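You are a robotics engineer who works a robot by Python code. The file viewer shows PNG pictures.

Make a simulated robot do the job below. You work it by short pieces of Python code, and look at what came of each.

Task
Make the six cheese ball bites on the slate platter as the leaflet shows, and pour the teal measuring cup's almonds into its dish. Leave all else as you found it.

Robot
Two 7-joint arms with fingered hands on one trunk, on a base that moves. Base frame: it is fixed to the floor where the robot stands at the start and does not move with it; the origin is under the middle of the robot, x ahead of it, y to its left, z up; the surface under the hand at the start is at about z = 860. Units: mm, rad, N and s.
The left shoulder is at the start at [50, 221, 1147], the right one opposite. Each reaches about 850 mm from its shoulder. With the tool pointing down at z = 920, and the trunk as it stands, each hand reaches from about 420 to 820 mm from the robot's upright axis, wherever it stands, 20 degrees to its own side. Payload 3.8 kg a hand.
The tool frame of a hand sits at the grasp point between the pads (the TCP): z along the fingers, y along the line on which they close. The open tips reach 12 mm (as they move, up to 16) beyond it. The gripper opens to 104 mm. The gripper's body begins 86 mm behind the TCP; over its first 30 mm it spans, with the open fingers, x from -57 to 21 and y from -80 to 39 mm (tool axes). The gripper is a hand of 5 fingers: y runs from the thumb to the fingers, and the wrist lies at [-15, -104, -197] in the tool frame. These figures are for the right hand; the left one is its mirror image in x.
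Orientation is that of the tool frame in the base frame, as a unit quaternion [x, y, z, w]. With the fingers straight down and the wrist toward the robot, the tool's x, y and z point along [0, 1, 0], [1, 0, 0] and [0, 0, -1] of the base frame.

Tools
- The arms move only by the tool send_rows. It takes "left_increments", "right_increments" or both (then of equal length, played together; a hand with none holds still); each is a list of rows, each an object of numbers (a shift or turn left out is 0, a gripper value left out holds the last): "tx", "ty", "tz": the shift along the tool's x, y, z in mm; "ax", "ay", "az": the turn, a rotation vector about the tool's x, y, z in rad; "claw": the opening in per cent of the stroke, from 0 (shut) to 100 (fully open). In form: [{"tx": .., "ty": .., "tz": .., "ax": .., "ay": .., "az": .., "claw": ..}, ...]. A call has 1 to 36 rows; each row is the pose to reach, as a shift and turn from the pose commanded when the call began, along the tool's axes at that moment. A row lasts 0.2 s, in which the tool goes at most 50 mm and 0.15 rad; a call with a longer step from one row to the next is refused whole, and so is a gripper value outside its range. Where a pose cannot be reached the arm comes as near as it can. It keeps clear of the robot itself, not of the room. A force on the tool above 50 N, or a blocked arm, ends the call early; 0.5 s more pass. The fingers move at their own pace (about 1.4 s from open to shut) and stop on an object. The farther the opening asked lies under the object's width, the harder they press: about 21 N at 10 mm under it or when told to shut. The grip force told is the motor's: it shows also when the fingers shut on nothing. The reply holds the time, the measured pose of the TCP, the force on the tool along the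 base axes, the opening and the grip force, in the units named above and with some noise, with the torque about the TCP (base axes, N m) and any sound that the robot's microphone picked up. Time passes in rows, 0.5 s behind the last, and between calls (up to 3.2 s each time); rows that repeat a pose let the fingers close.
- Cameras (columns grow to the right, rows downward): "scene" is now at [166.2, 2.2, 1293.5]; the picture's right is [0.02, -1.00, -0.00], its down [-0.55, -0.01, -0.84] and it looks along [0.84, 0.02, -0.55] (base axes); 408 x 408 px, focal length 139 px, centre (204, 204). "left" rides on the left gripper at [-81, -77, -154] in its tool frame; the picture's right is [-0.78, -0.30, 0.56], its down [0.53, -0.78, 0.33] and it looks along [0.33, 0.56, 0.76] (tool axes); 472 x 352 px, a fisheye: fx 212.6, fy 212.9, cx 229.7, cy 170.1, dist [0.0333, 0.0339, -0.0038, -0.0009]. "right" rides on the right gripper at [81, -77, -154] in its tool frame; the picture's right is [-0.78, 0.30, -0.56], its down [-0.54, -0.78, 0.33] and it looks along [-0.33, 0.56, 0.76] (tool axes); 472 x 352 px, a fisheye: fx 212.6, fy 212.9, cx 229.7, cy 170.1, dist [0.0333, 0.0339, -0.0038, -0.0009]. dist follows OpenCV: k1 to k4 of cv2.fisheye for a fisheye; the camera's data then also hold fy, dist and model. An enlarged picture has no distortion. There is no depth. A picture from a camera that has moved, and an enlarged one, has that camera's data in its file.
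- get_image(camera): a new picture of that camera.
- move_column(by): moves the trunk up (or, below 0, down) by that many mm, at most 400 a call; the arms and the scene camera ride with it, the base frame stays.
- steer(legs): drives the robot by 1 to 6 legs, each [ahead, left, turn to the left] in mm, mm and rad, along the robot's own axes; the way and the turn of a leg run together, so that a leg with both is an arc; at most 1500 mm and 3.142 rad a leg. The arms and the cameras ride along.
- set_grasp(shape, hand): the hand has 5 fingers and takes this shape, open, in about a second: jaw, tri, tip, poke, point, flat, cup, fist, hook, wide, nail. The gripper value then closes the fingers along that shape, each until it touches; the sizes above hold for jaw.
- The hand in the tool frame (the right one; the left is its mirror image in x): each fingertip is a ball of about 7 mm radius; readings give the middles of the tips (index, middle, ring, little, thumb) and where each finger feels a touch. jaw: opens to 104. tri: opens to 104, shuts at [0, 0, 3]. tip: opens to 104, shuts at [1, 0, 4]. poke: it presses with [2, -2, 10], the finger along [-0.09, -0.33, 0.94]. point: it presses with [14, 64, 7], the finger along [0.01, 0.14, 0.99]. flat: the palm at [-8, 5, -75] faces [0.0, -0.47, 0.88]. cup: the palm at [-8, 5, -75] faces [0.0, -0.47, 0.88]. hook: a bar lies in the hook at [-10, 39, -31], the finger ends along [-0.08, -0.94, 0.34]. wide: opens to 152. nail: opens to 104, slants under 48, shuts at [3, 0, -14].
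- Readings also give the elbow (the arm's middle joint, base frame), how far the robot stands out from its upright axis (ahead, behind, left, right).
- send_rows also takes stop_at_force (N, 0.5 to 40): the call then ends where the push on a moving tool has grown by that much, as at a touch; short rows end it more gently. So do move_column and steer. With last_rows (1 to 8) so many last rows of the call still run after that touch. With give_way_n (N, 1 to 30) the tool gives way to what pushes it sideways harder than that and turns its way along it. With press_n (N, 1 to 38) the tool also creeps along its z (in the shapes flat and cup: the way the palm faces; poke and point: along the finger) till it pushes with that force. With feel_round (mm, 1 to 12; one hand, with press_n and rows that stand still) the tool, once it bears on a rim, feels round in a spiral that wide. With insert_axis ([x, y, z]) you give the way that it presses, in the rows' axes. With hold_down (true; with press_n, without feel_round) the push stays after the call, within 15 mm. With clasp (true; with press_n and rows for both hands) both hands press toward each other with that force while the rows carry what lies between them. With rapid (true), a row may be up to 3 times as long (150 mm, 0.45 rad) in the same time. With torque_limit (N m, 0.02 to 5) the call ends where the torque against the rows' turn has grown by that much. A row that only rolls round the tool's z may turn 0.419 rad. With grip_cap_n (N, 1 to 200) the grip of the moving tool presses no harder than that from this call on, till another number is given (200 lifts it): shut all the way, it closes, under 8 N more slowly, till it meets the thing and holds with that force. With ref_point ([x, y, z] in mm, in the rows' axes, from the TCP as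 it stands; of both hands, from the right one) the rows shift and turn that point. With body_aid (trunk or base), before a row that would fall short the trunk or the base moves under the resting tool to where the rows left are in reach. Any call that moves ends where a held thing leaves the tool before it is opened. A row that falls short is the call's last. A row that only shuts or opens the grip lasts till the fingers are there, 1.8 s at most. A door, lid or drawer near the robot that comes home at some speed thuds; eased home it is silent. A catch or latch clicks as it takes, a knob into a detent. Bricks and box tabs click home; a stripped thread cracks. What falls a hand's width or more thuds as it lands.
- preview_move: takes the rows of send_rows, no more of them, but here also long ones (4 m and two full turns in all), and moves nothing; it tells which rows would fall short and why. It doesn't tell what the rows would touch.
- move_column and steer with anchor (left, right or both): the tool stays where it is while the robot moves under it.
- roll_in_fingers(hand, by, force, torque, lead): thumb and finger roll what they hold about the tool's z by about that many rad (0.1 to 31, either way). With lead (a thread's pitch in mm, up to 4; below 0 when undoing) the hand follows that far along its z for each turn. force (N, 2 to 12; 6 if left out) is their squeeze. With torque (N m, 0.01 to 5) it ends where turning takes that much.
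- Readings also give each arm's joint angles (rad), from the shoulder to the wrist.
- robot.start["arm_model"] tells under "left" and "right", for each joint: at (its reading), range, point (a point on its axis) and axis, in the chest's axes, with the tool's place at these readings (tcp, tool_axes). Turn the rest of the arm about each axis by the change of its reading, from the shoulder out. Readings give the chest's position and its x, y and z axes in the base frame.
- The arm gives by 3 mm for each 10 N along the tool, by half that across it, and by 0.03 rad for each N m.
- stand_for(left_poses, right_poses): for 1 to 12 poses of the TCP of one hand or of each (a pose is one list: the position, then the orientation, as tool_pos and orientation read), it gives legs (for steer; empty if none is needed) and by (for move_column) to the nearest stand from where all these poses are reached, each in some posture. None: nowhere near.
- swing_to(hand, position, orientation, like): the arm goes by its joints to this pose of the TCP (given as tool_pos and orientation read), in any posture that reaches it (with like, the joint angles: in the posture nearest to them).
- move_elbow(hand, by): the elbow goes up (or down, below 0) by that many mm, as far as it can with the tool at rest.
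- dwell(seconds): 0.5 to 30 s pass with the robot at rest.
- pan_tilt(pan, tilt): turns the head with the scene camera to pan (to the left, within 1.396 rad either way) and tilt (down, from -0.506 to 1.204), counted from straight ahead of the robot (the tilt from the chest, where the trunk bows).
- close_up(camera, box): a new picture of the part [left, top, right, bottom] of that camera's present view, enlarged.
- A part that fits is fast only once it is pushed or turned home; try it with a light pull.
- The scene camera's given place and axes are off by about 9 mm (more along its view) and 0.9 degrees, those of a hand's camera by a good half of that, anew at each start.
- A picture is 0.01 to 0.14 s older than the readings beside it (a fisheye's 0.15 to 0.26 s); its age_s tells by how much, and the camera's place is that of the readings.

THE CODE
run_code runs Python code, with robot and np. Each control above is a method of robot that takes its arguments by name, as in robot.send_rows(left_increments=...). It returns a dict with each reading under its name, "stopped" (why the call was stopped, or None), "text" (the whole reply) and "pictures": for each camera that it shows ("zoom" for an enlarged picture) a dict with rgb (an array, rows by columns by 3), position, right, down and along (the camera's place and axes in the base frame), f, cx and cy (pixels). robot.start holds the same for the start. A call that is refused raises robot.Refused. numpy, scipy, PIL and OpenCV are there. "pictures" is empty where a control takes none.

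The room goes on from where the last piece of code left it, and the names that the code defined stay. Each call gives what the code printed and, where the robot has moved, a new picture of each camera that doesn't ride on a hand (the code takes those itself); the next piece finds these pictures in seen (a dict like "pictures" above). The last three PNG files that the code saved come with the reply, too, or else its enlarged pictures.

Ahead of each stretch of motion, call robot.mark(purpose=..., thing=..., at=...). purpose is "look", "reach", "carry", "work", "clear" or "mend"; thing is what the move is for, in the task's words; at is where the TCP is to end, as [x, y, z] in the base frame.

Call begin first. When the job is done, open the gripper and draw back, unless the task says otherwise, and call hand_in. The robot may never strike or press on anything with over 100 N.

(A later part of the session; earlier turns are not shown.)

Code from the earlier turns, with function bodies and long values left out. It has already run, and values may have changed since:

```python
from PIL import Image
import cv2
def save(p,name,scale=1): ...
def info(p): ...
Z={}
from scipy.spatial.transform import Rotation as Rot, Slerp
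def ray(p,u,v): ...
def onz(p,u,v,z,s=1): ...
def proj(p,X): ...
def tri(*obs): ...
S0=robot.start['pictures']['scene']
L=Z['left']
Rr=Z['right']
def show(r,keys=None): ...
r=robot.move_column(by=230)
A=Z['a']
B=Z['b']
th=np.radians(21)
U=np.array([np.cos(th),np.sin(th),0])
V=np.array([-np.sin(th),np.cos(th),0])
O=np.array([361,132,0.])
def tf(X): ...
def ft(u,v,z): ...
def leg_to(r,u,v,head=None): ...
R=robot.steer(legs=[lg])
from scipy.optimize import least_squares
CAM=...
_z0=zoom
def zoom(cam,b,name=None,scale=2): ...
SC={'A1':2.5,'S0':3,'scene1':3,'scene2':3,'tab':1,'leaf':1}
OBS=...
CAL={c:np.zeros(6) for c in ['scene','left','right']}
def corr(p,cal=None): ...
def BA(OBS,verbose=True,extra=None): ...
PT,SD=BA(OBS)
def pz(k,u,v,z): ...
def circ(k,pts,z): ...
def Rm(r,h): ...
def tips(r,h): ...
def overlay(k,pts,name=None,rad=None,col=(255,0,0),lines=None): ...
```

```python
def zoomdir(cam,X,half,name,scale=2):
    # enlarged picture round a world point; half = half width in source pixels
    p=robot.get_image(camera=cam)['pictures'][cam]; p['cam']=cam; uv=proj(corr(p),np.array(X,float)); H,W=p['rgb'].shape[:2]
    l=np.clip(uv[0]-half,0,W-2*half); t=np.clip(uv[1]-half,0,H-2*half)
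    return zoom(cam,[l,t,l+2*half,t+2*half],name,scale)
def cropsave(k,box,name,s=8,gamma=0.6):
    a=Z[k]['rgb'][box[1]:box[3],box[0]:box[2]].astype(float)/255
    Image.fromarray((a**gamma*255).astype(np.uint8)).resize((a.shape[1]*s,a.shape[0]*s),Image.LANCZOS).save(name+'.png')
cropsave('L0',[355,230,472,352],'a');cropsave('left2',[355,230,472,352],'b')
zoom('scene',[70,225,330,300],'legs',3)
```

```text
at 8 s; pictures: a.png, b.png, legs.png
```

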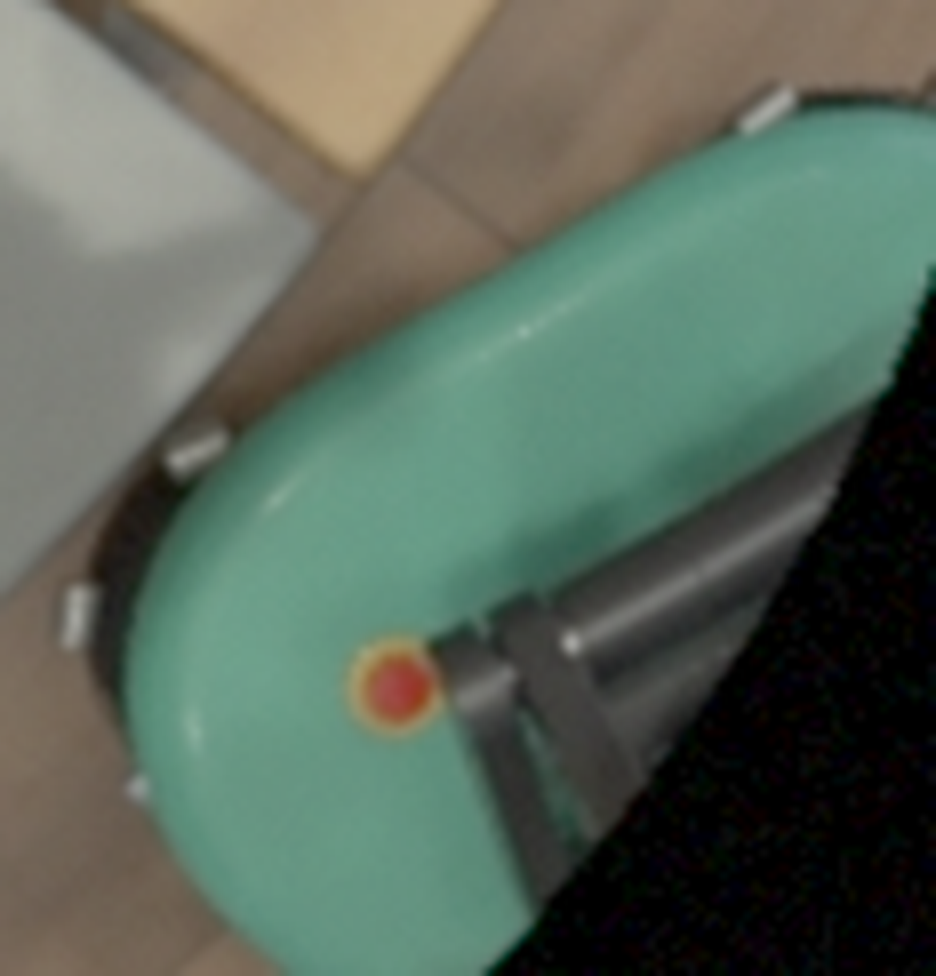

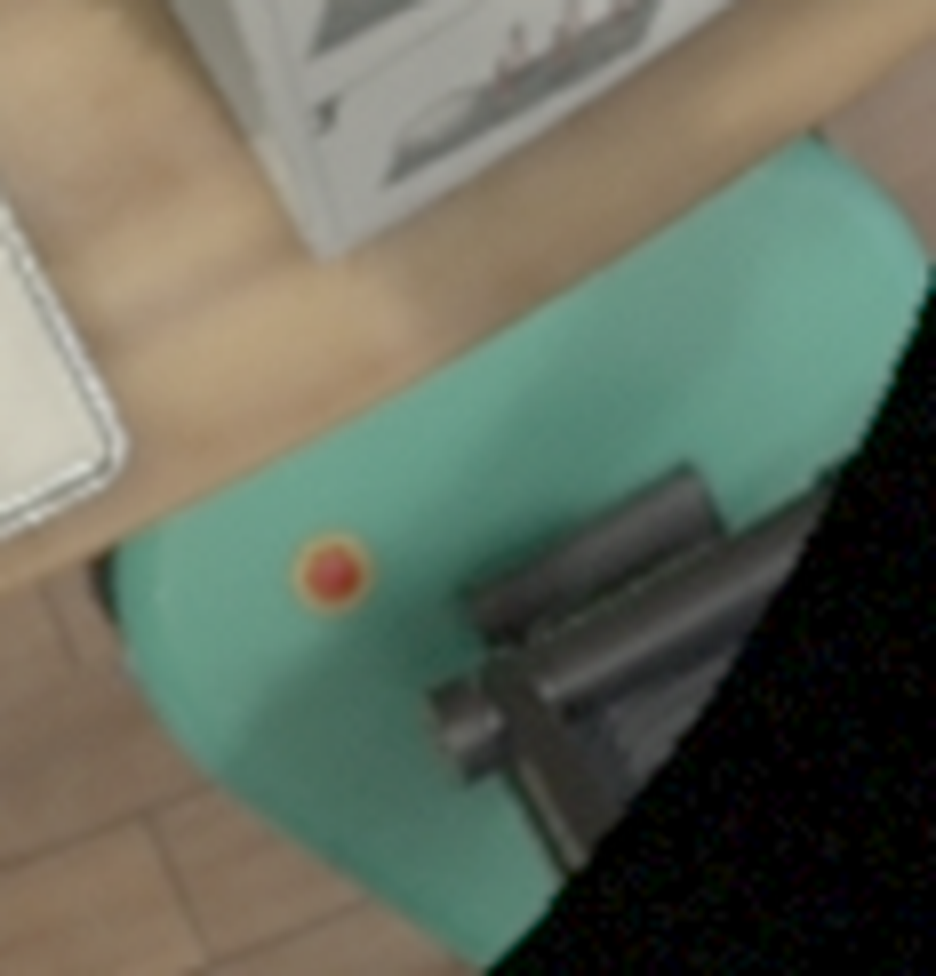

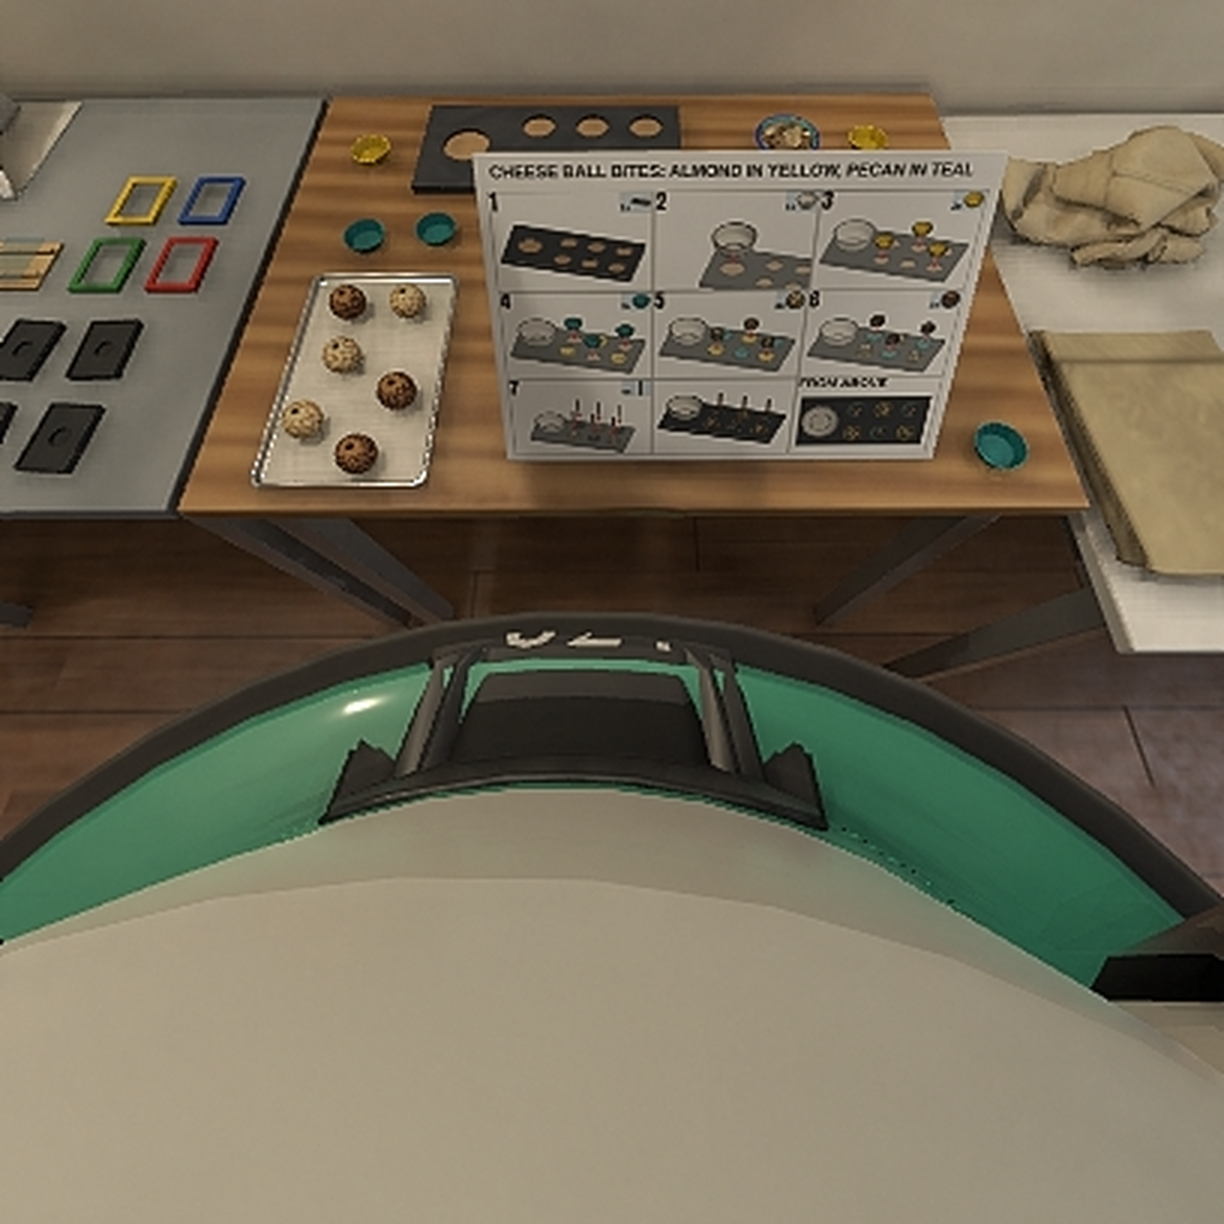

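```python
cropsave('right2',[0,230,117,352],'a');cropsave('R0',[0,230,117,352],'b');cropsave('right1',[0,230,117,352],'c')
print('leg L foot',pz('legs',445,618,0) if SC.setdefault('legs',3) else 0,'leg R foot',pz('legs',820,618,0),pz('legs',815,606,0),'nb leg top',pz('legs',1085,600,830),'nb corner',pz('legs',1118,650,858))
print('table front',pz('legs',181,510,858),pz('legs',1088,506,858))
print([pz('scene1',u,v,0) for u,v in [(556,1183),(574,1185),(832,1012),(845,1021),(895,1055),(908,1063)]])
```

```text
leg L foot [ 46.7 -54.3   0. ] leg R foot [  55.4 -840.6    0. ] [  78.9 -833.5    0. ] nb leg top [ -64.8 -871.3  830. ] nb corner [-110.5 -866.9  858. ]
table front [  2.3 -16.7 858. ] [  15.2 -886.7  858. ]
[array([ 41.2, -26.1,   0. ]), array([ 25.6, -63. ,   0. ]), array([  71.9, -829.7,    0. ]), array([  44.6, -849. ,    0. ]), array([ -52.4, -919.2,    0. ]), array([ -74.8, -937.7,    0. ])]
at 8 s; pictures: a.png, b.png, c.png
```

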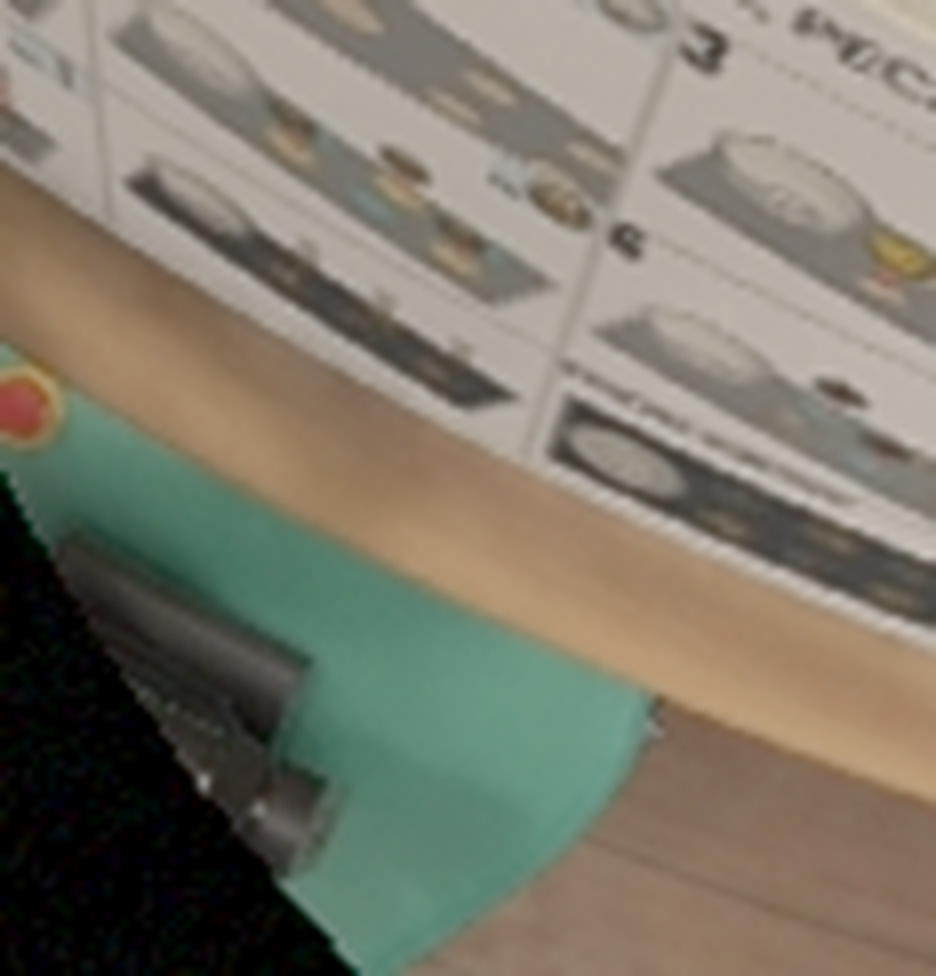

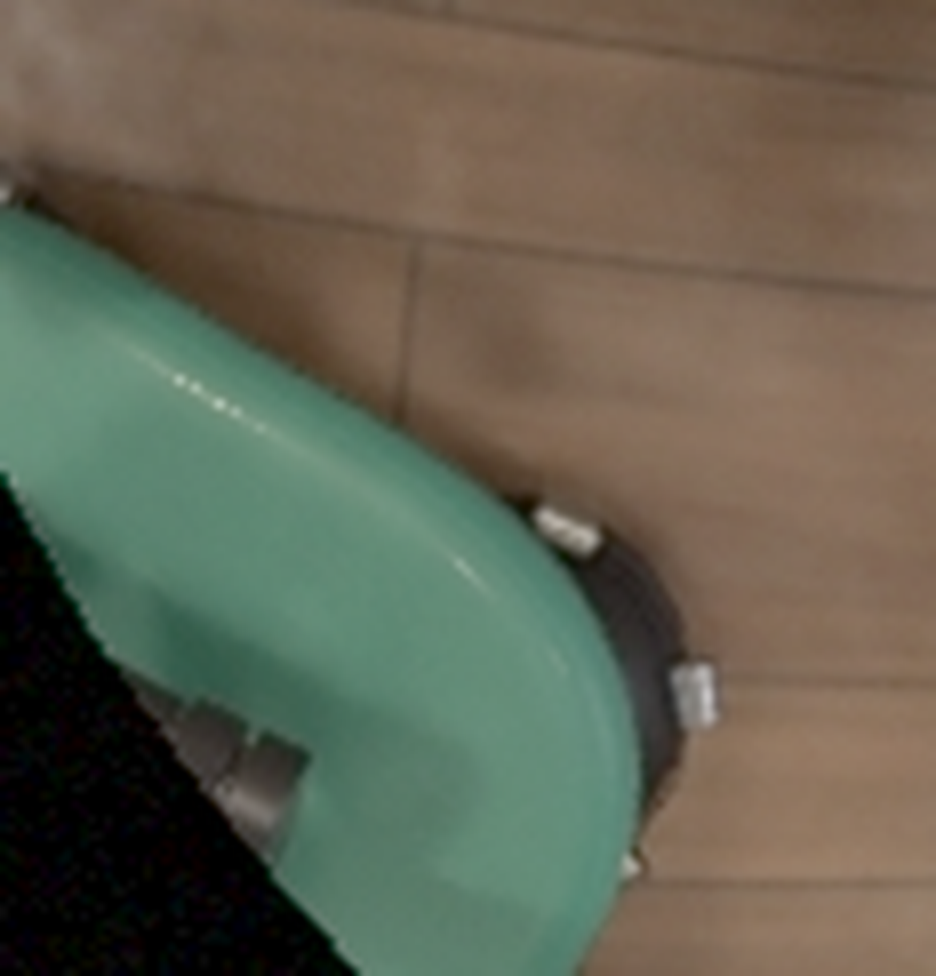

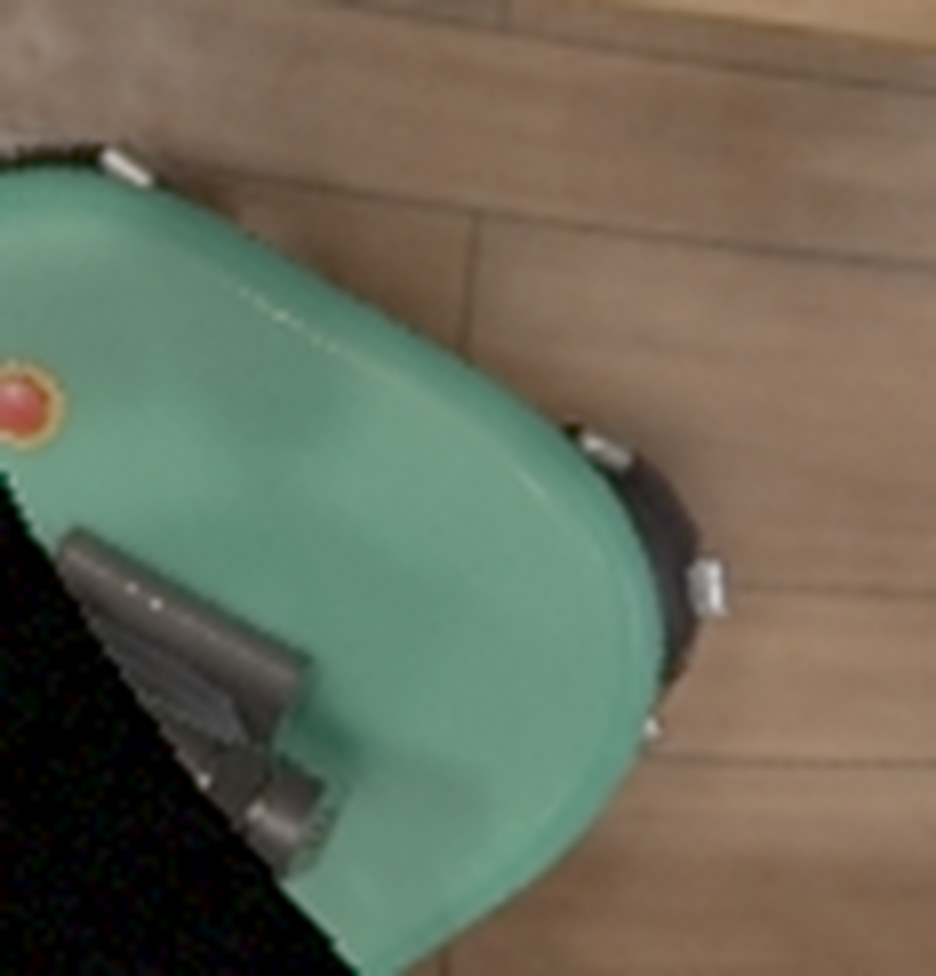

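```python
def rob(X,r):
    x,y,h=r['robot x, y, heading']; d=np.array(X)-[x,y,0]; return np.array([d[0]*np.cos(h)+d[1]*np.sin(h),-d[0]*np.sin(h)+d[1]*np.cos(h),d[2]])
for a,b in [((462,590),(75,530)),((688,462),(310,660))]:
    X,e=tri((corr(Z['left2']),355+a[0]/8,230+a[1]/8),(corr(Z['right2']),b[0]/8,230+b[1]/8)); print('bar',rob(X,R),e)
for a,b in [((768,110),(567,530)),((195,452),(0,190))]:
    print('wheel',tri((corr(Z['L0']),355+a[0]/8,230+a[1]/8),(corr(Z['R0']),b[0]/8,230+b[1]/8)))
AM=robot.start['arm_model']
def fk(h,q):
    m=AM[h]; Rr_=np.eye(3); t=np.zeros(3); P=[];Ax=[]
    for i in range(7):
        p=np.array(m['point'][i]); a=np.array(m['axis'][i]); a=a/np.linalg.norm(a)
        P.append(Rr_@p+t);Ax.append(Rr_@a)
        Ri=Rot.from_rotvec(a*(q[i]-m['at'][i])).as_matrix(); t=t+Rr_@(p-Ri@p); Rr_=Rr_@Ri
    return Rr_@np.array(m['tcp'])+t,Rr_@np.array(m['tool_axes']).T,np.array(P),np.array(Ax)
def chest(r): return np.array(r['chest position']),np.array(r['chest axes']).T
for h in ['left','right']:
    c,C=chest(R); p,Rt,P,Ax=fk(h,R[h+'_joint angles']); print(h,c+C@p-R[h+'_tool_pos'],c+C@P[3]-R[h+'_elbow'],np.round(Rot.from_matrix((C@Rt).T@Rm(R,h)).as_rotvec()*1e3))
    print((P-p)@Rt); print(np.round(Ax@Rt*100))
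def Tq(yaw,tilt=0,roll=0):
    # tool axes in the base frame: z down, y along the table's depth turned left by yaw (deg); tilt>0: fingers point ahead along y; roll about y
    a=th+np.radians(yaw); y=np.array([np.cos(a),np.sin(a),0]); z=np.array([0,0,-1.]); M=np.array([np.cross(y,z),y,z]).T
    return M@Rot.from_rotvec([-np.radians(tilt),0,0]).as_matrix()@Rot.from_rotvec([0,np.radians(roll),0]).as_matrix()
def row(r,h,p,M,claw=None,p0=None,M0=None):
    M0=Rm(r,h) if M0 is None else M0; p0=np.array(r[h+'_tool_pos']) if p0 is None else p0
    t=M0.T@(np.array(p)-p0); a=Rot.from_matrix(M0.T@M).as_rotvec()
    d=dict(tx=t[0],ty=t[1],tz=t[2],ax=a[0],ay=a[1],az=a[2]); d={k:round(float(v),4) for k,v in d.items()}
    if claw is not None: d['claw']=float(claw)
    return d
pv=robot.preview_move(right_increments=[row(R,'right',ft(342,-783,1200),Tq(60)),row(R,'right',ft(342,-783,900),Tq(60))]); print(pv)
print(robot.stand_for(right_poses=[[*ft(342,-783,900),*Rot.from_matrix(Tq(60)).as_quat()]]))
```

```text
bar [ 39.7  72.3 274.2] [0.4, 0.4]
bar [ 38.4 -79.4 268.7] [0.3, 0.3]
wheel (array([ 217.3, -177.7,  170.4]), [2.4, 2.4])
wheel (array([209. , 178.8, 127.8]), [1.9, 1.9])
left [-0.1 -1.9 -0.6] [ 3.3 -3.9 -3.4] [ 1.  3. -1.]
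[[ -95.1 -474.7  -84.2]
 [ -26.1 -474.8  -84.3]
 [  27.8 -422.7  -38.9]
 [ 147.1 -278.8   48.9]
 [ 114.4 -206.   -25.2]
 [  15.  -104.4 -197.2]
 [  15.   -71.4 -153.3]]
[[-100.    0.    0.]
 [  -0.   66.  -75.]
 [ -61.  -59.  -52.]
 [ -76.   27.   59.]
 [  45.  -45.   77.]
 [ -88.  -38.   29.]
 [   0.  -60.  -80.]]
right [-1.5 -0.7 -1.5] [ 1.7 -1.8 -1.4] [ 1.  3. -1.]
[[ 114.4 -521.6 -108.3]
 [  45.4 -521.6 -108.2]
 [ -28.9 -477.9  -92.5]
 [-190.  -351.1  -67.1]
 [-148.6 -258.5 -106.9]
 [ -15.  -104.4 -197.2]
 [ -15.   -71.3 -153.3]]
[[-100.   -0.    0.]
 [   0.  -33.   94.]
 [ -85.   50.   18.]
 [ -33.  -24.  -91.]
 [  60.   69.  -40.]
 [  80.  -48.   36.]
 [  -0.   60.   80.]]
{'stopped': None, 'text': 'right hand would fall short: row 1, 2 (row 1: joint 7 at its end (1 is at the shoulder); short by 87.0 mm and 0.681 rad; the last pose is in reach with the trunk moved by -100.0 mm; with body_aid the robot looks for a place from which the rows are in reach)\nright fingertips at the last pose, as now bent (base frame): [[963.0, -418.0, 897.0], [980.0, -420.0, 896.0], [996.0, -422.0, 900.0], [1011.0, -427.0, 919.0], [950.0, -535.0, 898.0]]', 'right hand would fall short': 'row 1, 2 (row 1: joint 7 at its end (1 is at the shoulder); short by 87.0 mm and 0.681 rad; the last pose is in reach with the trunk moved by -100.0 mm; with body_aid the robot looks for a place from which the rows are in reach)', 'right fingertips at the last pose, as now bent (base frame)': [[963.0, -418.0, 897.0], [980.0, -420.0, 896.0], [996.0, -422.0, 900.0], [1011.0, -427.0, 919.0], [950.0, -535.0, 898.0]], 'pictures': {}}
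{'stopped': None, 'text': 'legs: [[75.0, -75.0, 0.0]]\nby: -200.0', 'legs': [[75.0, -75.0, 0.0]], 'by': -200.0, 'pictures': {}}
at 8 s; pictures: scene
```

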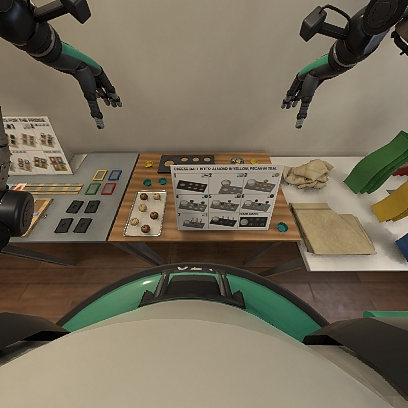

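```python
def armpts(r,h):
    c,C=chest(r); p,Rt,P,Ax=fk(h,r[h+'_joint angles']); return c+P@C.T,Ax@C.T
def camp(r,h): return np.array(r[h+'_tool_pos'])+Rm(r,h)@np.array([81 if h=='right' else -81,-77,-154])
R1r=r
for k,rr,name in [('scene1',R1r,'a'),('S0',robot.start,'b')]:
    pts=[];lines=[]
    for h in ['left','right']:
        P,Ax=armpts(rr,h); ax7=(P[6]-P[5])/55
        pts+=[P[5],P[5]-ax7*50,P[5]+ax7*70,P[4],(P[4]+P[5])/2,camp(rr,h)]
        lines+=[[P[3]+(P[5]-P[3])*t for t in np.linspace(.2,1,5)],[P[5]-ax7*100,P[5]+ax7*150]]
    overlay(k,pts,name,rad=35,lines=lines)
p=corr(Z['left2']); msk=Z['left2']['rgb'].sum(2)>25
for z in (600,700,780,830,860,1000,1120):
    xs=np.arange(400,-200,-5.); x,y,h=R['robot x, y, heading']; out=[]
    for yy in (-100,0,100):
        W=np.array([[x+a*np.cos(h)-yy*np.sin(h),y+a*np.sin(h)+yy*np.cos(h),z] for a in xs]); uv=proj(p,W)
        ok=(uv[:,0]<471)&(uv[:,1]<351)&(np.hypot(uv[:,0]-229.7,uv[:,1]-170.1)<262); out.append(xs[ok].min() if ok.any() else None)
    print(z,out, rob(onz(p,355+450/8,230+725/8,z),R))
```

```text
600 [np.float64(115.0), np.float64(50.0), np.float64(0.0)] [ 89.4 125.8 600. ]
700 [np.float64(175.0), np.float64(105.0), np.float64(50.0)] [126.4 130.2 700. ]
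780 [np.float64(245.0), np.float64(145.0), np.float64(90.0)] [156.  133.7 780. ]
830 [np.float64(290.0), np.float64(175.0), np.float64(115.0)] [174.5 136.  830. ]
860 [np.float64(310.0), np.float64(190.0), np.float64(135.0)] [185.6 137.3 860. ]
1000 [None, np.float64(275.0), np.float64(205.0)] [ 237.3  143.5 1000. ]
1120 [None, np.float64(375.0), np.float64(270.0)] [ 281.7  148.8 1120. ]
at 8 s; pictures: a.png, b.png
```

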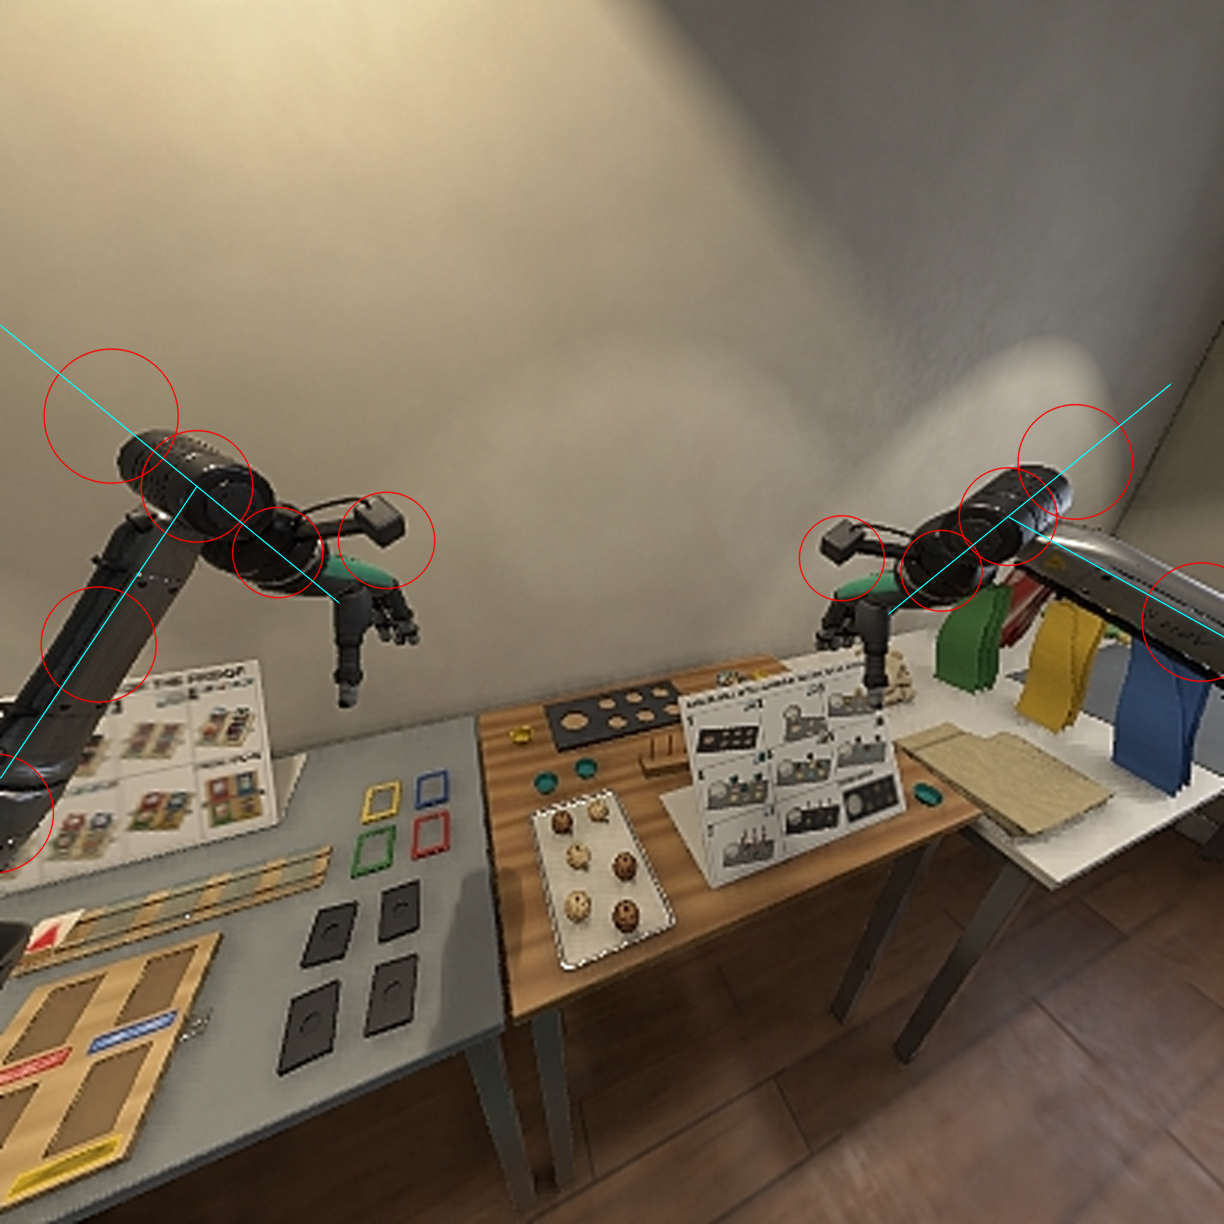

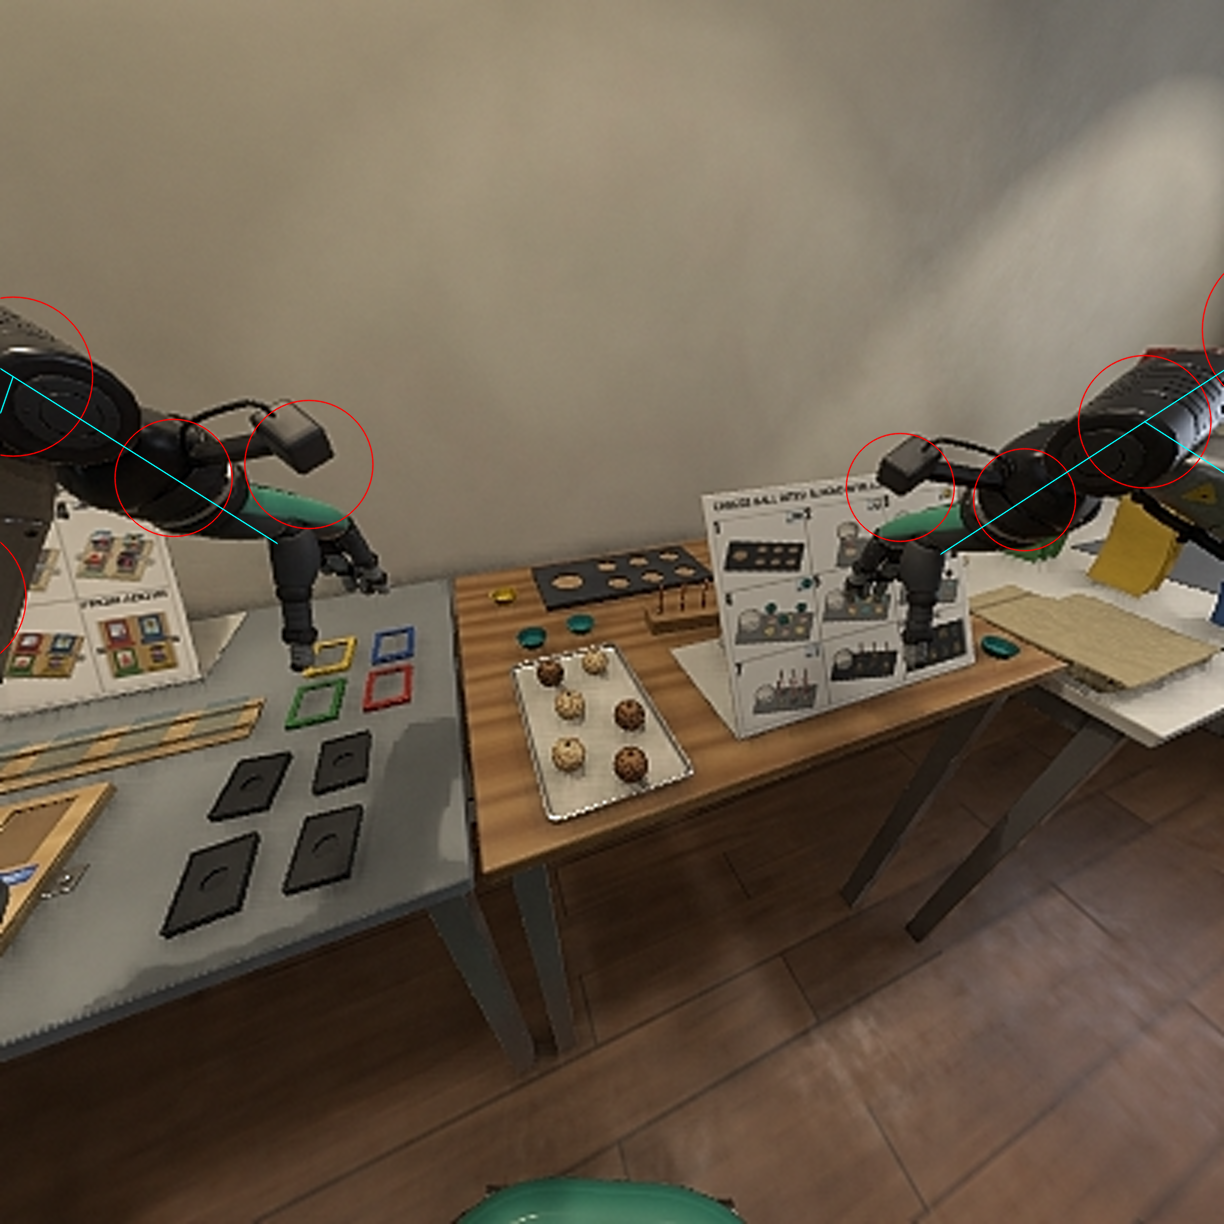

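```python
def rv(a,t):
    K=np.array([[0,-a[2],a[1]],[a[2],0,-a[0]],[-a[1],a[0],0]]); return np.eye(3)+np.sin(t)*K+(1-np.cos(t))*K@K
def nrm(a): a=np.array(a,float); return a/np.linalg.norm(a)
def cr(a,b): return np.array([a[1]*b[2]-a[2]*b[1],a[2]*b[0]-a[0]*b[2],a[0]*b[1]-a[1]*b[0]])
def sp1(a,p,q):
    p=p-a*(a@p);q=q-a*(a@q); return np.arctan2(a@cr(p,q),p@q)
def dav(a1,a2,a3,M):
    q=M@a3; c=a1@a2; al=(c*(a2@a3)-a1@q)/(c*c-1); be=(c*(a1@q)-a2@a3)/(c*c-1); n=cr(a1,a2); g2=(1-al*al-be*be-2*al*be*c)/(n@n); out=[]
    if g2<0: return out
    for s in (1,-1):
        z=al*a1+be*a2+s*np.sqrt(g2)*n; t2=sp1(a2,a3,z); t1=sp1(a1,z,q); Mr=(rv(a1,t1)@rv(a2,t2)).T@M; p=nrm(cr(a3,a2)); out.append((t1,t2,sp1(a3,p,Mr@p)))
    return out
KM={}
for h in AM:
    m=AM[h]; KM[h]=dict(P=np.array(m['point']),A=np.array([nrm(a) for a in m['axis']]),at=np.array(m['at']),rg=np.array(m['range']),tcp=np.array(m['tcp']),T=Rot.from_matrix(np.array(m['tool_axes']).T).as_matrix())
    k=KM[h]; k['w']=k['T'].T@(k['P'][5]-k['tcp'])
    ts=np.linspace(0.0,2.6,261); k['q4']=ts; k['d4']=np.array([np.linalg.norm(k['P'][3]+rv(k['A'][3],t-k['at'][3])@(k['P'][5]-k['P'][3])-k['P'][1]) for t in ts])
print(KM['left']['d4'][::20])
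wrap=lambda x:(x+np.pi)%(2*np.pi)-np.pi
def ik(h,p,M,sw):
    # chest frame; sw: swivel, 0 = elbow outward level, + = elbow up
    k=KM[h];P=k['P'];A_=k['A'];S=P[1];W=p+M@k['w'];d=np.linalg.norm(W-S); i0=int(np.argmax(k['d4']))
    if d>=k['d4'][i0]-0.5 or d<k['d4'][-10]: return []
    q4=np.interp(-d,-k['d4'][i0:],k['q4'][i0:]); R4=rv(A_[3],q4-k['at'][3]); W0=P[3]+R4@(P[5]-P[3])
    n0=nrm(W0-S); e0=P[3]-S; e0=nrm(e0-n0*(e0@n0)); n=nrm(W-S); sg=1 if h=='left' else -1
    o=nrm(cr(np.array([0,0,1.]),n))*sg; up=cr(n,o)*sg; e=np.cos(sw)*o+np.sin(sw)*up
    Rs=np.array([n,e,cr(n,e)]).T@np.array([n0,e0,cr(n0,e0)]); Rw=(Rs@R4).T@M@k['T'].T; out=[]
    for a in dav(A_[0],A_[1],A_[2],Rs):
        for b in dav(A_[4],A_[5],A_[6],Rw):
            q=wrap(k['at']+np.array([*a,q4-k['at'][3],*b]))
            if np.all(q>k['rg'][:,0]) and np.all(q<k['rg'][:,1]): out.append(q)
    return out
def fk(h,q):
    k=KM[h]; Rr_=np.eye(3); t=np.zeros(3); P=[];Ax=[]
    for i in range(7):
        p=k['P'][i];a=k['A'][i]; P.append(Rr_@p+t);Ax.append(Rr_@a); Ri=rv(a,q[i]-k['at'][i]); t=t+Rr_@(p-Ri@p); Rr_=Rr_@Ri
    return Rr_@k['tcp']+t,Rr_@k['T'],np.array(P),np.array(Ax)
def swivel(h,q):
    _,_,P,_=fk(h,q); n=nrm(P[5]-P[1]); sg=1 if h=='left' else -1; o=nrm(cr(np.array([0,0,1.]),n))*sg; up=cr(n,o)*sg; e=P[3]-P[1]; return np.arctan2(e@up,e@o)
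def stand(u,v,hd,H):
    a=th+np.radians(hd); f=(1382-H)/229.3; b=.1415*f; Rz=rv(np.array([0,0,1.]),a)
    return ft(u,v,0)+Rz@np.array([-29.8+41.4*f,0,H]),Rz@rv(np.array([0,1.,0]),b)
TF=np.array([U,V,[0,0,1]])
def dleaf(X):
    Q=(X-O)@TF.T; u=Q[:,0]+(Q[:,1]+324)*0.014; z=Q[:,2]; poly=np.array([[54,858],[247,858],[211,1123],[205,1123]]); d=np.full(len(Q),1e9); ins=np.ones(len(Q),bool); q=np.c_[u,z]
    for i in range(4):
        a=poly[i];b=poly[(i+1)%4];ab=b-a;t=np.clip((q-a)@ab/(ab@ab),0,1); d=np.minimum(d,np.linalg.norm(q-a-t[:,None]*ab,axis=1)); ins&=(ab[0]*(q[:,1]-a[1])-ab[1]*(q[:,0]-a[0]))>0
    dv=np.maximum(Q[:,1]+323,-750-Q[:,1]); d=np.where(ins,-d,d)
    return np.where((d>0)|(dv>0),np.hypot(np.maximum(d,0),np.maximum(dv,0)),np.maximum(d,dv))
HS=np.array([[81,-80,-160,27],[55,-72,-152,14],[30,-68,-150,14],[-15,-60,-138,37],[-15,-42,-114,33],[0,-15,-98,24],[-35,-15,-98,24],[2,15,-80,22],[-36,15,-80,22],[2,-42,-70,22],[2,-48,-35,15],[6,42,-45,14],[-44,38,-45,14],[-18,42,-45,14]],float)
def spheres(h,q,c,C):
    p,M,P,Ax=fk(h,q); L_=[];sg=1 if h=='right' else -1; W=P[5]; f0=P[4]+Ax[4]*100*np.sign(Ax[4]@(P[4]-W))
    for t in (.35,.55,.75,1): L_.append([*(P[1]+(P[3]-P[1])*t),50])
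    for t in np.linspace(0,1,12): L_.append([*(f0+(W-f0)*t),46 if t<.3 else 38])
    for t in (-28,28): L_.append([*(W+Ax[5]*t),36])
    L_.append([*P[6],35]); L_=np.array(L_); Hh=np.c_[p+(HS[:,:3]*[sg,1,1])@M.T,HS[:,3]]; L_=np.r_[L_,Hh]
    return c+L_[:,:3]@C.T,L_[:,3]
WALL=655
def clear(h,q,c,C):
    X,r_=spheres(h,q,c,C); return (dleaf(X)-r_).min(),(WALL-(X-O)@U-r_).min()
def jm(h,q): k=KM[h]; return np.minimum(q-k['rg'][:,0],k['rg'][:,1]-q)
def best(h,st,p,M,sws=np.radians(np.arange(-60,91,15)),all_=False):
    c,C=st; out=[]
    for sw in sws:
        for q in ik(h,C.T@(p-c),C.T@M,sw):
            a,b=clear(h,q,c,C); j=jm(h,q); out.append((min(a,b+10,j.min()*200,(q[3]-.45)*200),round(np.degrees(sw)),a,b,q))
    out.sort(key=lambda x:-x[0]); return out if all_ else (out[0] if out else None)
for h in ['left','right']:
    q=np.array(R[h+'_joint angles']); p,M,_,_=fk(h,q); print(np.degrees(swivel(h,q)),[np.round(x,2).tolist() for x in ik(h,p,M,swivel(h,q))],q.tolist())
RT={'dish':(342,-783,900),'Y3':(311,-677,872),'Y2':(518,-766,872),'f1':(467,-316,880),'b2':(543,-390,880),'f3':(468,-464,880),'b3':(543,-464,880),'big':(504,-220,912),'T3':(72,-814,872)}
for S_ in [(-150,-470,0,1382),(-150,-470,0,1300),(-170,-470,25,1382),(-170,-540,40,1382),(-170,-440,40,1382),(-170,-440,40,1300),(-170,-400,55,1382)]:
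    st=stand(*S_); s=''
    for n,t in RT.items():
        bb=[(best('right',st,ft(*t),Tq(y)),y) for y in range(-30,136,15)]; bb=[b for b in bb if b[0]]
        if bb: b=max(bb,key=lambda b:b[0][0]); s+=f' {n}:{b[0][0]:.0f}(y{b[1]},s{b[0][1]})'
        else: s+=f' {n}:--'
    print(S_,s)
```

```text
[620.  622.8 619.4 609.8 594.2 572.7 545.5 512.8 475.1 432.6 385.9 335.5 281.8 225.5]
-51.615110952965104 [[0.85, 0.66, -0.28, 1.99, 0.74, -1.92, 0.49], [0.85, 0.66, -0.28, 1.99, -2.4, 1.92, -2.65]] [0.85, 0.661, -0.276, 1.986, 0.742, -1.92, 0.494]
-21.384283714775314 [[1.23, 1.01, -0.89, 1.81, 1.07, -1.48, 0.65], [1.23, 1.01, -0.89, 1.81, -2.07, 1.48, -2.5]] [1.227, 1.012, -0.89, 1.808, -2.072, 1.478, -2.496]
(-150, -470, 0, 1382)  dish:64(y75,s30) Y3:27(y120,s45) Y2:-- f1:-- b2:-- f3:-- b3:-- big:-- T3:48(y-15,s45)
(-150, -470, 0, 1300)  dish:80(y90,s-45) Y3:27(y120,s-15) Y2:53(y0,s30) f1:-- b2:-- f3:39(y30,s30) b3:-- big:-- T3:33(y15,s60)
(-170, -470, 25, 1382)  dish:80(y90,s-45) Y3:27(y120,s-15) Y2:79(y0,s45) f1:11(y30,s-15) b2:-- f3:82(y45,s30) b3:-5(y15,s-60) big:-- T3:24(y30,s-30)
(-170, -540, 40, 1382)  dish:80(y90,s-45) Y3:27(y120,s-30) Y2:94(y-30,s30) f1:57(y30,s15) b2:-13(y15,s-60) f3:105(y60,s30) b3:66(y0,s15) big:-- T3:12(y75,s-15)
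(-170, -440, 40, 1382)  dish:80(y90,s-15) Y3:27(y120,s0) Y2:93(y-30,s45) f1:103(y60,s30) b2:66(y0,s15) f3:106(y75,s30) b3:69(y-30,s15) big:34(y30,s-30) T3:16(y45,s-15)
(-170, -440, 40, 1300)  dish:80(y90,s-30) Y3:27(y120,s0) Y2:92(y-30,s45) f1:84(y90,s30) b2:69(y-30,s15) f3:93(y105,s30) b3:69(y-30,s15) big:84(y30,s15) T3:16(y45,s-15)
(-170, -400, 55, 1382)  dish:53(y135,s90) Y3:27(y120,s90) Y2:84(y15,s90) f1:122(y90,s30) b2:69(y-30,s0) f3:131(y90,s45) b3:69(y-30,s30) big:105(y0,s15) T3:23(y30,s-60)
at 8 s; pictures: none, as the robot has not moved
```

```python
LT={'Y1':(493,-94,872),'T1':(341,-120,872),'T2':(353,-205,872),'A1':(238,-195,880),'P1':(236,-128,880),'A2':(166,-139,880),'P2':(124,-206,880),'A3':(91,-119,880),'P3':(56,-181,880),'s1':(318,-337,928),'s3':(312,-417,928),'s6':(301,-537,928),'f1':(467,-316,880),'b1':(543,-316,880),'b2':(543,-390,880),'f3':(468,-464,880),'b3':(543,-464,880),'big':(504,-220,912)}
def survey(h,S_,TT,ys):
    st=stand(*S_); s=''
    for n,t in TT.items():
        bb=[(best(h,st,ft(*t),Tq(y),sws=np.radians(np.arange(-45,76,20))),y) for y in ys]; bb=[b for b in bb if b[0]]
        if bb: b=max(bb,key=lambda b:b[0][0]); s+=f' {n}:{b[0][0]:.0f}(y{b[1]},s{b[0][1]})'
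        else: s+=f' {n}:--'
    print(h,S_,s)
for S_ in [(-180,-400,55,1382),(-180,-300,55,1382),(-180,-230,55,1382),(-180,-300,40,1382)]: survey('right',S_,LT,range(-30,151,15))
for S_ in [(-180,-300,-40,1382),(-180,-350,-30,1382),(-180,-300,-55,1382),(-260,-200,-40,1300)]: survey('left',S_,LT,range(-150,31,15))
np.set_printoptions(precision=2)
st=stand(-180,-400,55,1382)
for n,y in [('dish',90),('Y3',120),('Y2',60),('f1',90),('b2',75),('f3',90),('big',75),('T3',60)]:
    for b in best('right',st,ft(*RT[n]),Tq(y),sws=np.radians([-10,20,50]),all_=True): print(n,y,b[1],round(b[2]),round(b[3]),b[4])
```

```text
right (-180, -400, 55, 1382)  Y1:-- T1:90(y105,s15) T2:82(y135,s15) A1:39(y-30,s15) P1:68(y150,s15) A2:75(y-30,s15) P2:55(y0,s15) A3:85(y-30,s15) P3:70(y-30,s15) s1:43(y120,s-5) s3:36(y120,s-5) s6:23(y120,s-5) f1:117(y75,s35) b1:69(y-30,s15) b2:69(y-30,s15) f3:118(y90,s35) b3:69(y-30,s35) big:105(y0,s15)
right (-180, -300, 55, 1382)  Y1:100(y45,s15) T1:103(y135,s15) T2:113(y150,s35) A1:49(y-30,s15) P1:86(y-30,s15) A2:77(y-30,s15) P2:46(y-30,s15) A3:66(y-30,s15) P3:52(y0,s-5) s1:43(y120,s55) s3:36(y120,s75) s6:23(y120,s75) f1:123(y90,s35) b1:69(y-30,s15) b2:69(y-30,s35) f3:116(y75,s55) b3:69(y-30,s35) big:108(y-30,s15)
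right (-180, -230, 55, 1382)  Y1:106(y-15,s15) T1:106(y150,s35) T2:130(y150,s35) A1:50(y-30,s15) P1:91(y-30,s15) A2:61(y-30,s15) P2:48(y30,s-45) A3:63(y15,s-5) P3:54(y-30,s-5) s1:43(y120,s75) s3:36(y120,s75) s6:23(y120,s15) f1:116(y90,s35) b1:69(y-30,s35) b2:69(y-30,s35) f3:105(y30,s75) b3:69(y-30,s35) big:108(y-30,s15)
right (-180, -300, 40, 1382)  Y1:-13(y30,s-45) T1:73(y105,s15) T2:72(y120,s35) A1:38(y-30,s15) P1:67(y-30,s15) A2:77(y-30,s15) P2:46(y-15,s15) A3:67(y-30,s15) P3:48(y-30,s15) s1:43(y120,s15) s3:36(y120,s15) s6:23(y120,s15) f1:107(y75,s35) b1:69(y-30,s15) b2:69(y-30,s15) f3:89(y75,s35) b3:69(y-30,s15) big:102(y0,s15)
left (-180, -300, -40, 1382)  Y1:119(y30,s35) T1:174(y-90,s35) T2:127(y-75,s-45) A1:82(y-45,s-45) P1:139(y-90,s55) A2:113(y-105,s55) P2:61(y-90,s-45) A3:95(y-135,s55) P3:79(y-150,s35) s1:55(y-105,s-45) s3:38(y-120,s-45) s6:26(y-120,s-45) f1:112(y-60,s-45) b1:66(y0,s35) b2:47(y-15,s-45) f3:91(y-30,s15) b3:-- big:108(y30,s15)
left (-180, -350, -30, 1382)  Y1:119(y30,s15) T1:188(y-60,s35) T2:127(y-75,s-45) A1:84(y-45,s35) P1:136(y-105,s35) A2:123(y-90,s55) P2:61(y-90,s-45) A3:111(y-120,s55) P3:80(y-150,s35) s1:55(y-105,s-45) s3:38(y-120,s-45) s6:26(y-120,s35) f1:106(y-30,s-45) b1:54(y0,s-45) b2:-13(y-15,s-45) f3:75(y-30,s15) b3:-- big:108(y30,s15)
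left (-180, -300, -55, 1382)  Y1:119(y30,s-25) T1:174(y-90,s75) T2:127(y-75,s-45) A1:78(y-45,s75) P1:127(y-120,s75) A2:113(y-150,s75) P2:55(y-105,s75) A3:66(y-150,s75) P3:47(y-150,s-45) s1:55(y-105,s-45) s3:38(y-120,s-45) s6:26(y-120,s-45) f1:132(y-75,s35) b1:69(y30,s35) b2:69(y30,s35) f3:113(y-75,s-25) b3:66(y0,s35) big:108(y30,s15)
left (-260, -200, -40, 1300)  Y1:119(y30,s15) T1:180(y-75,s-25) T2:127(y-75,s-45) A1:80(y-45,s-45) P1:136(y-105,s-25) A2:113(y-150,s15) P2:58(y-90,s-45) A3:85(y-150,s-25) P3:73(y-150,s-25) s1:55(y-105,s-45) s3:38(y-120,s-45) s6:-1(y-105,s55) f1:106(y-30,s-45) b1:-- b2:-- f3:-- b3:-- big:105(y0,s15)
dish 90 -10 53 248 [-0.87  0.68  0.97  0.91 -1.34  1.46  1.06]
dish 90 -10 53 248 [-0.87  0.68  0.97  0.91  1.8  -1.46 -2.08]
dish 90 -10 53 248 [ 2.27  2.46 -2.17  0.91  1.8  -1.46 -2.08]
dish 90 -10 53 248 [ 2.27  2.46 -2.17  0.91 -1.34  1.46  1.06]
dish 90 20 80 246 [ 2.03  2.3  -2.46  0.91  2.3  -1.27 -2.18]
dish 90 20 80 246 [ 2.03  2.3  -2.46  0.91 -0.84  1.27  0.96]
dish 90 20 80 246 [-1.11  0.84  0.68  0.91  2.3  -1.27 -2.18]
dish 90 20 80 246 [-1.11  0.84  0.68  0.91 -0.84  1.27  0.96]
Y3 120 20 27 236 [-1.08  0.9   0.53  1.23  2.1  -1.23 -2.28]
Y3 120 20 27 236 [-1.08  0.9   0.53  1.23 -1.04  1.23  0.87]
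Y3 120 -10 -13 238 [-0.82  0.65  0.76  1.23 -1.5   1.5   0.95]
Y3 120 -10 -13 238 [ 2.33  2.49 -2.38  1.23 -1.5   1.5   0.95]
Y3 120 -10 -13 238 [-0.82  0.65  0.76  1.23  1.64 -1.5  -2.19]
Y3 120 -10 -13 238 [ 2.33  2.49 -2.38  1.23  1.64 -1.5  -2.19]
f1 90 20 113 129 [ 0.72  1.14 -1.34  1.   -0.7   0.62  1.7 ]
f1 90 20 113 129 [ 0.72  1.14 -1.34  1.    2.44 -0.62 -1.44]
f1 90 50 134 129 [ 1.29  1.07 -2.31  1.    0.11  0.55  1.29]
f1 90 -10 51 128 [ 0.29  0.98 -0.51  1.    1.83 -0.82 -1.25]
f1 90 -10 51 128 [ 0.29  0.98 -0.51  1.   -1.31  0.82  1.89]
b2 75 -10 59 46 [ 0.39  0.97 -0.5   0.65  1.95 -0.83 -1.34]
b2 75 -10 59 46 [ 0.39  0.97 -0.5   0.65 -1.2   0.83  1.8 ]
b2 75 20 97 46 [ 0.64  1.08 -1.21  0.65  2.55 -0.71 -1.48]
b2 75 20 97 46 [ 0.64  1.08 -1.21  0.65 -0.6   0.71  1.66]
b2 75 50 126 46 [ 1.02  1.07 -2.03  0.65  0.09  0.67  1.43]
f3 90 50 133 124 [ 0.93  1.37 -1.93  1.04  0.01  0.7   1.13]
f3 90 20 96 128 [-0.11  1.26 -0.47  1.04 -0.71  0.78  1.47]
f3 90 20 96 128 [-0.11  1.26 -0.47  1.04  2.43 -0.78 -1.67]
f3 90 -10 31 128 [-0.23  0.99  0.09  1.04 -1.28  0.99  1.64]
f3 90 -10 31 128 [-0.23  0.99  0.09  1.04  1.86 -0.99 -1.5 ]
big 75 20 126 85 [ 1.05  0.96 -1.65  0.85  2.32 -0.49 -0.96]
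big 75 20 126 85 [ 1.05  0.96 -1.65  0.85 -0.82  0.49  2.18]
big 75 -10 76 85 [ 0.69  0.89 -0.89  0.85  1.7  -0.67 -0.81]
big 75 -10 76 85 [ 0.69  0.89 -0.89  0.85 -1.44  0.67  2.34]
big 75 50 164 85 [ 1.38  0.86 -2.39  0.85  0.05  0.41  1.74]
T3 60 -10 11 512 [-0.98 -0.24  1.31  1.45 -1.51  1.38  1.13]
T3 60 -10 11 512 [-0.98 -0.24  1.31  1.45  1.64 -1.38 -2.01]
at 8 s; pictures: none, as the robot has not moved
```

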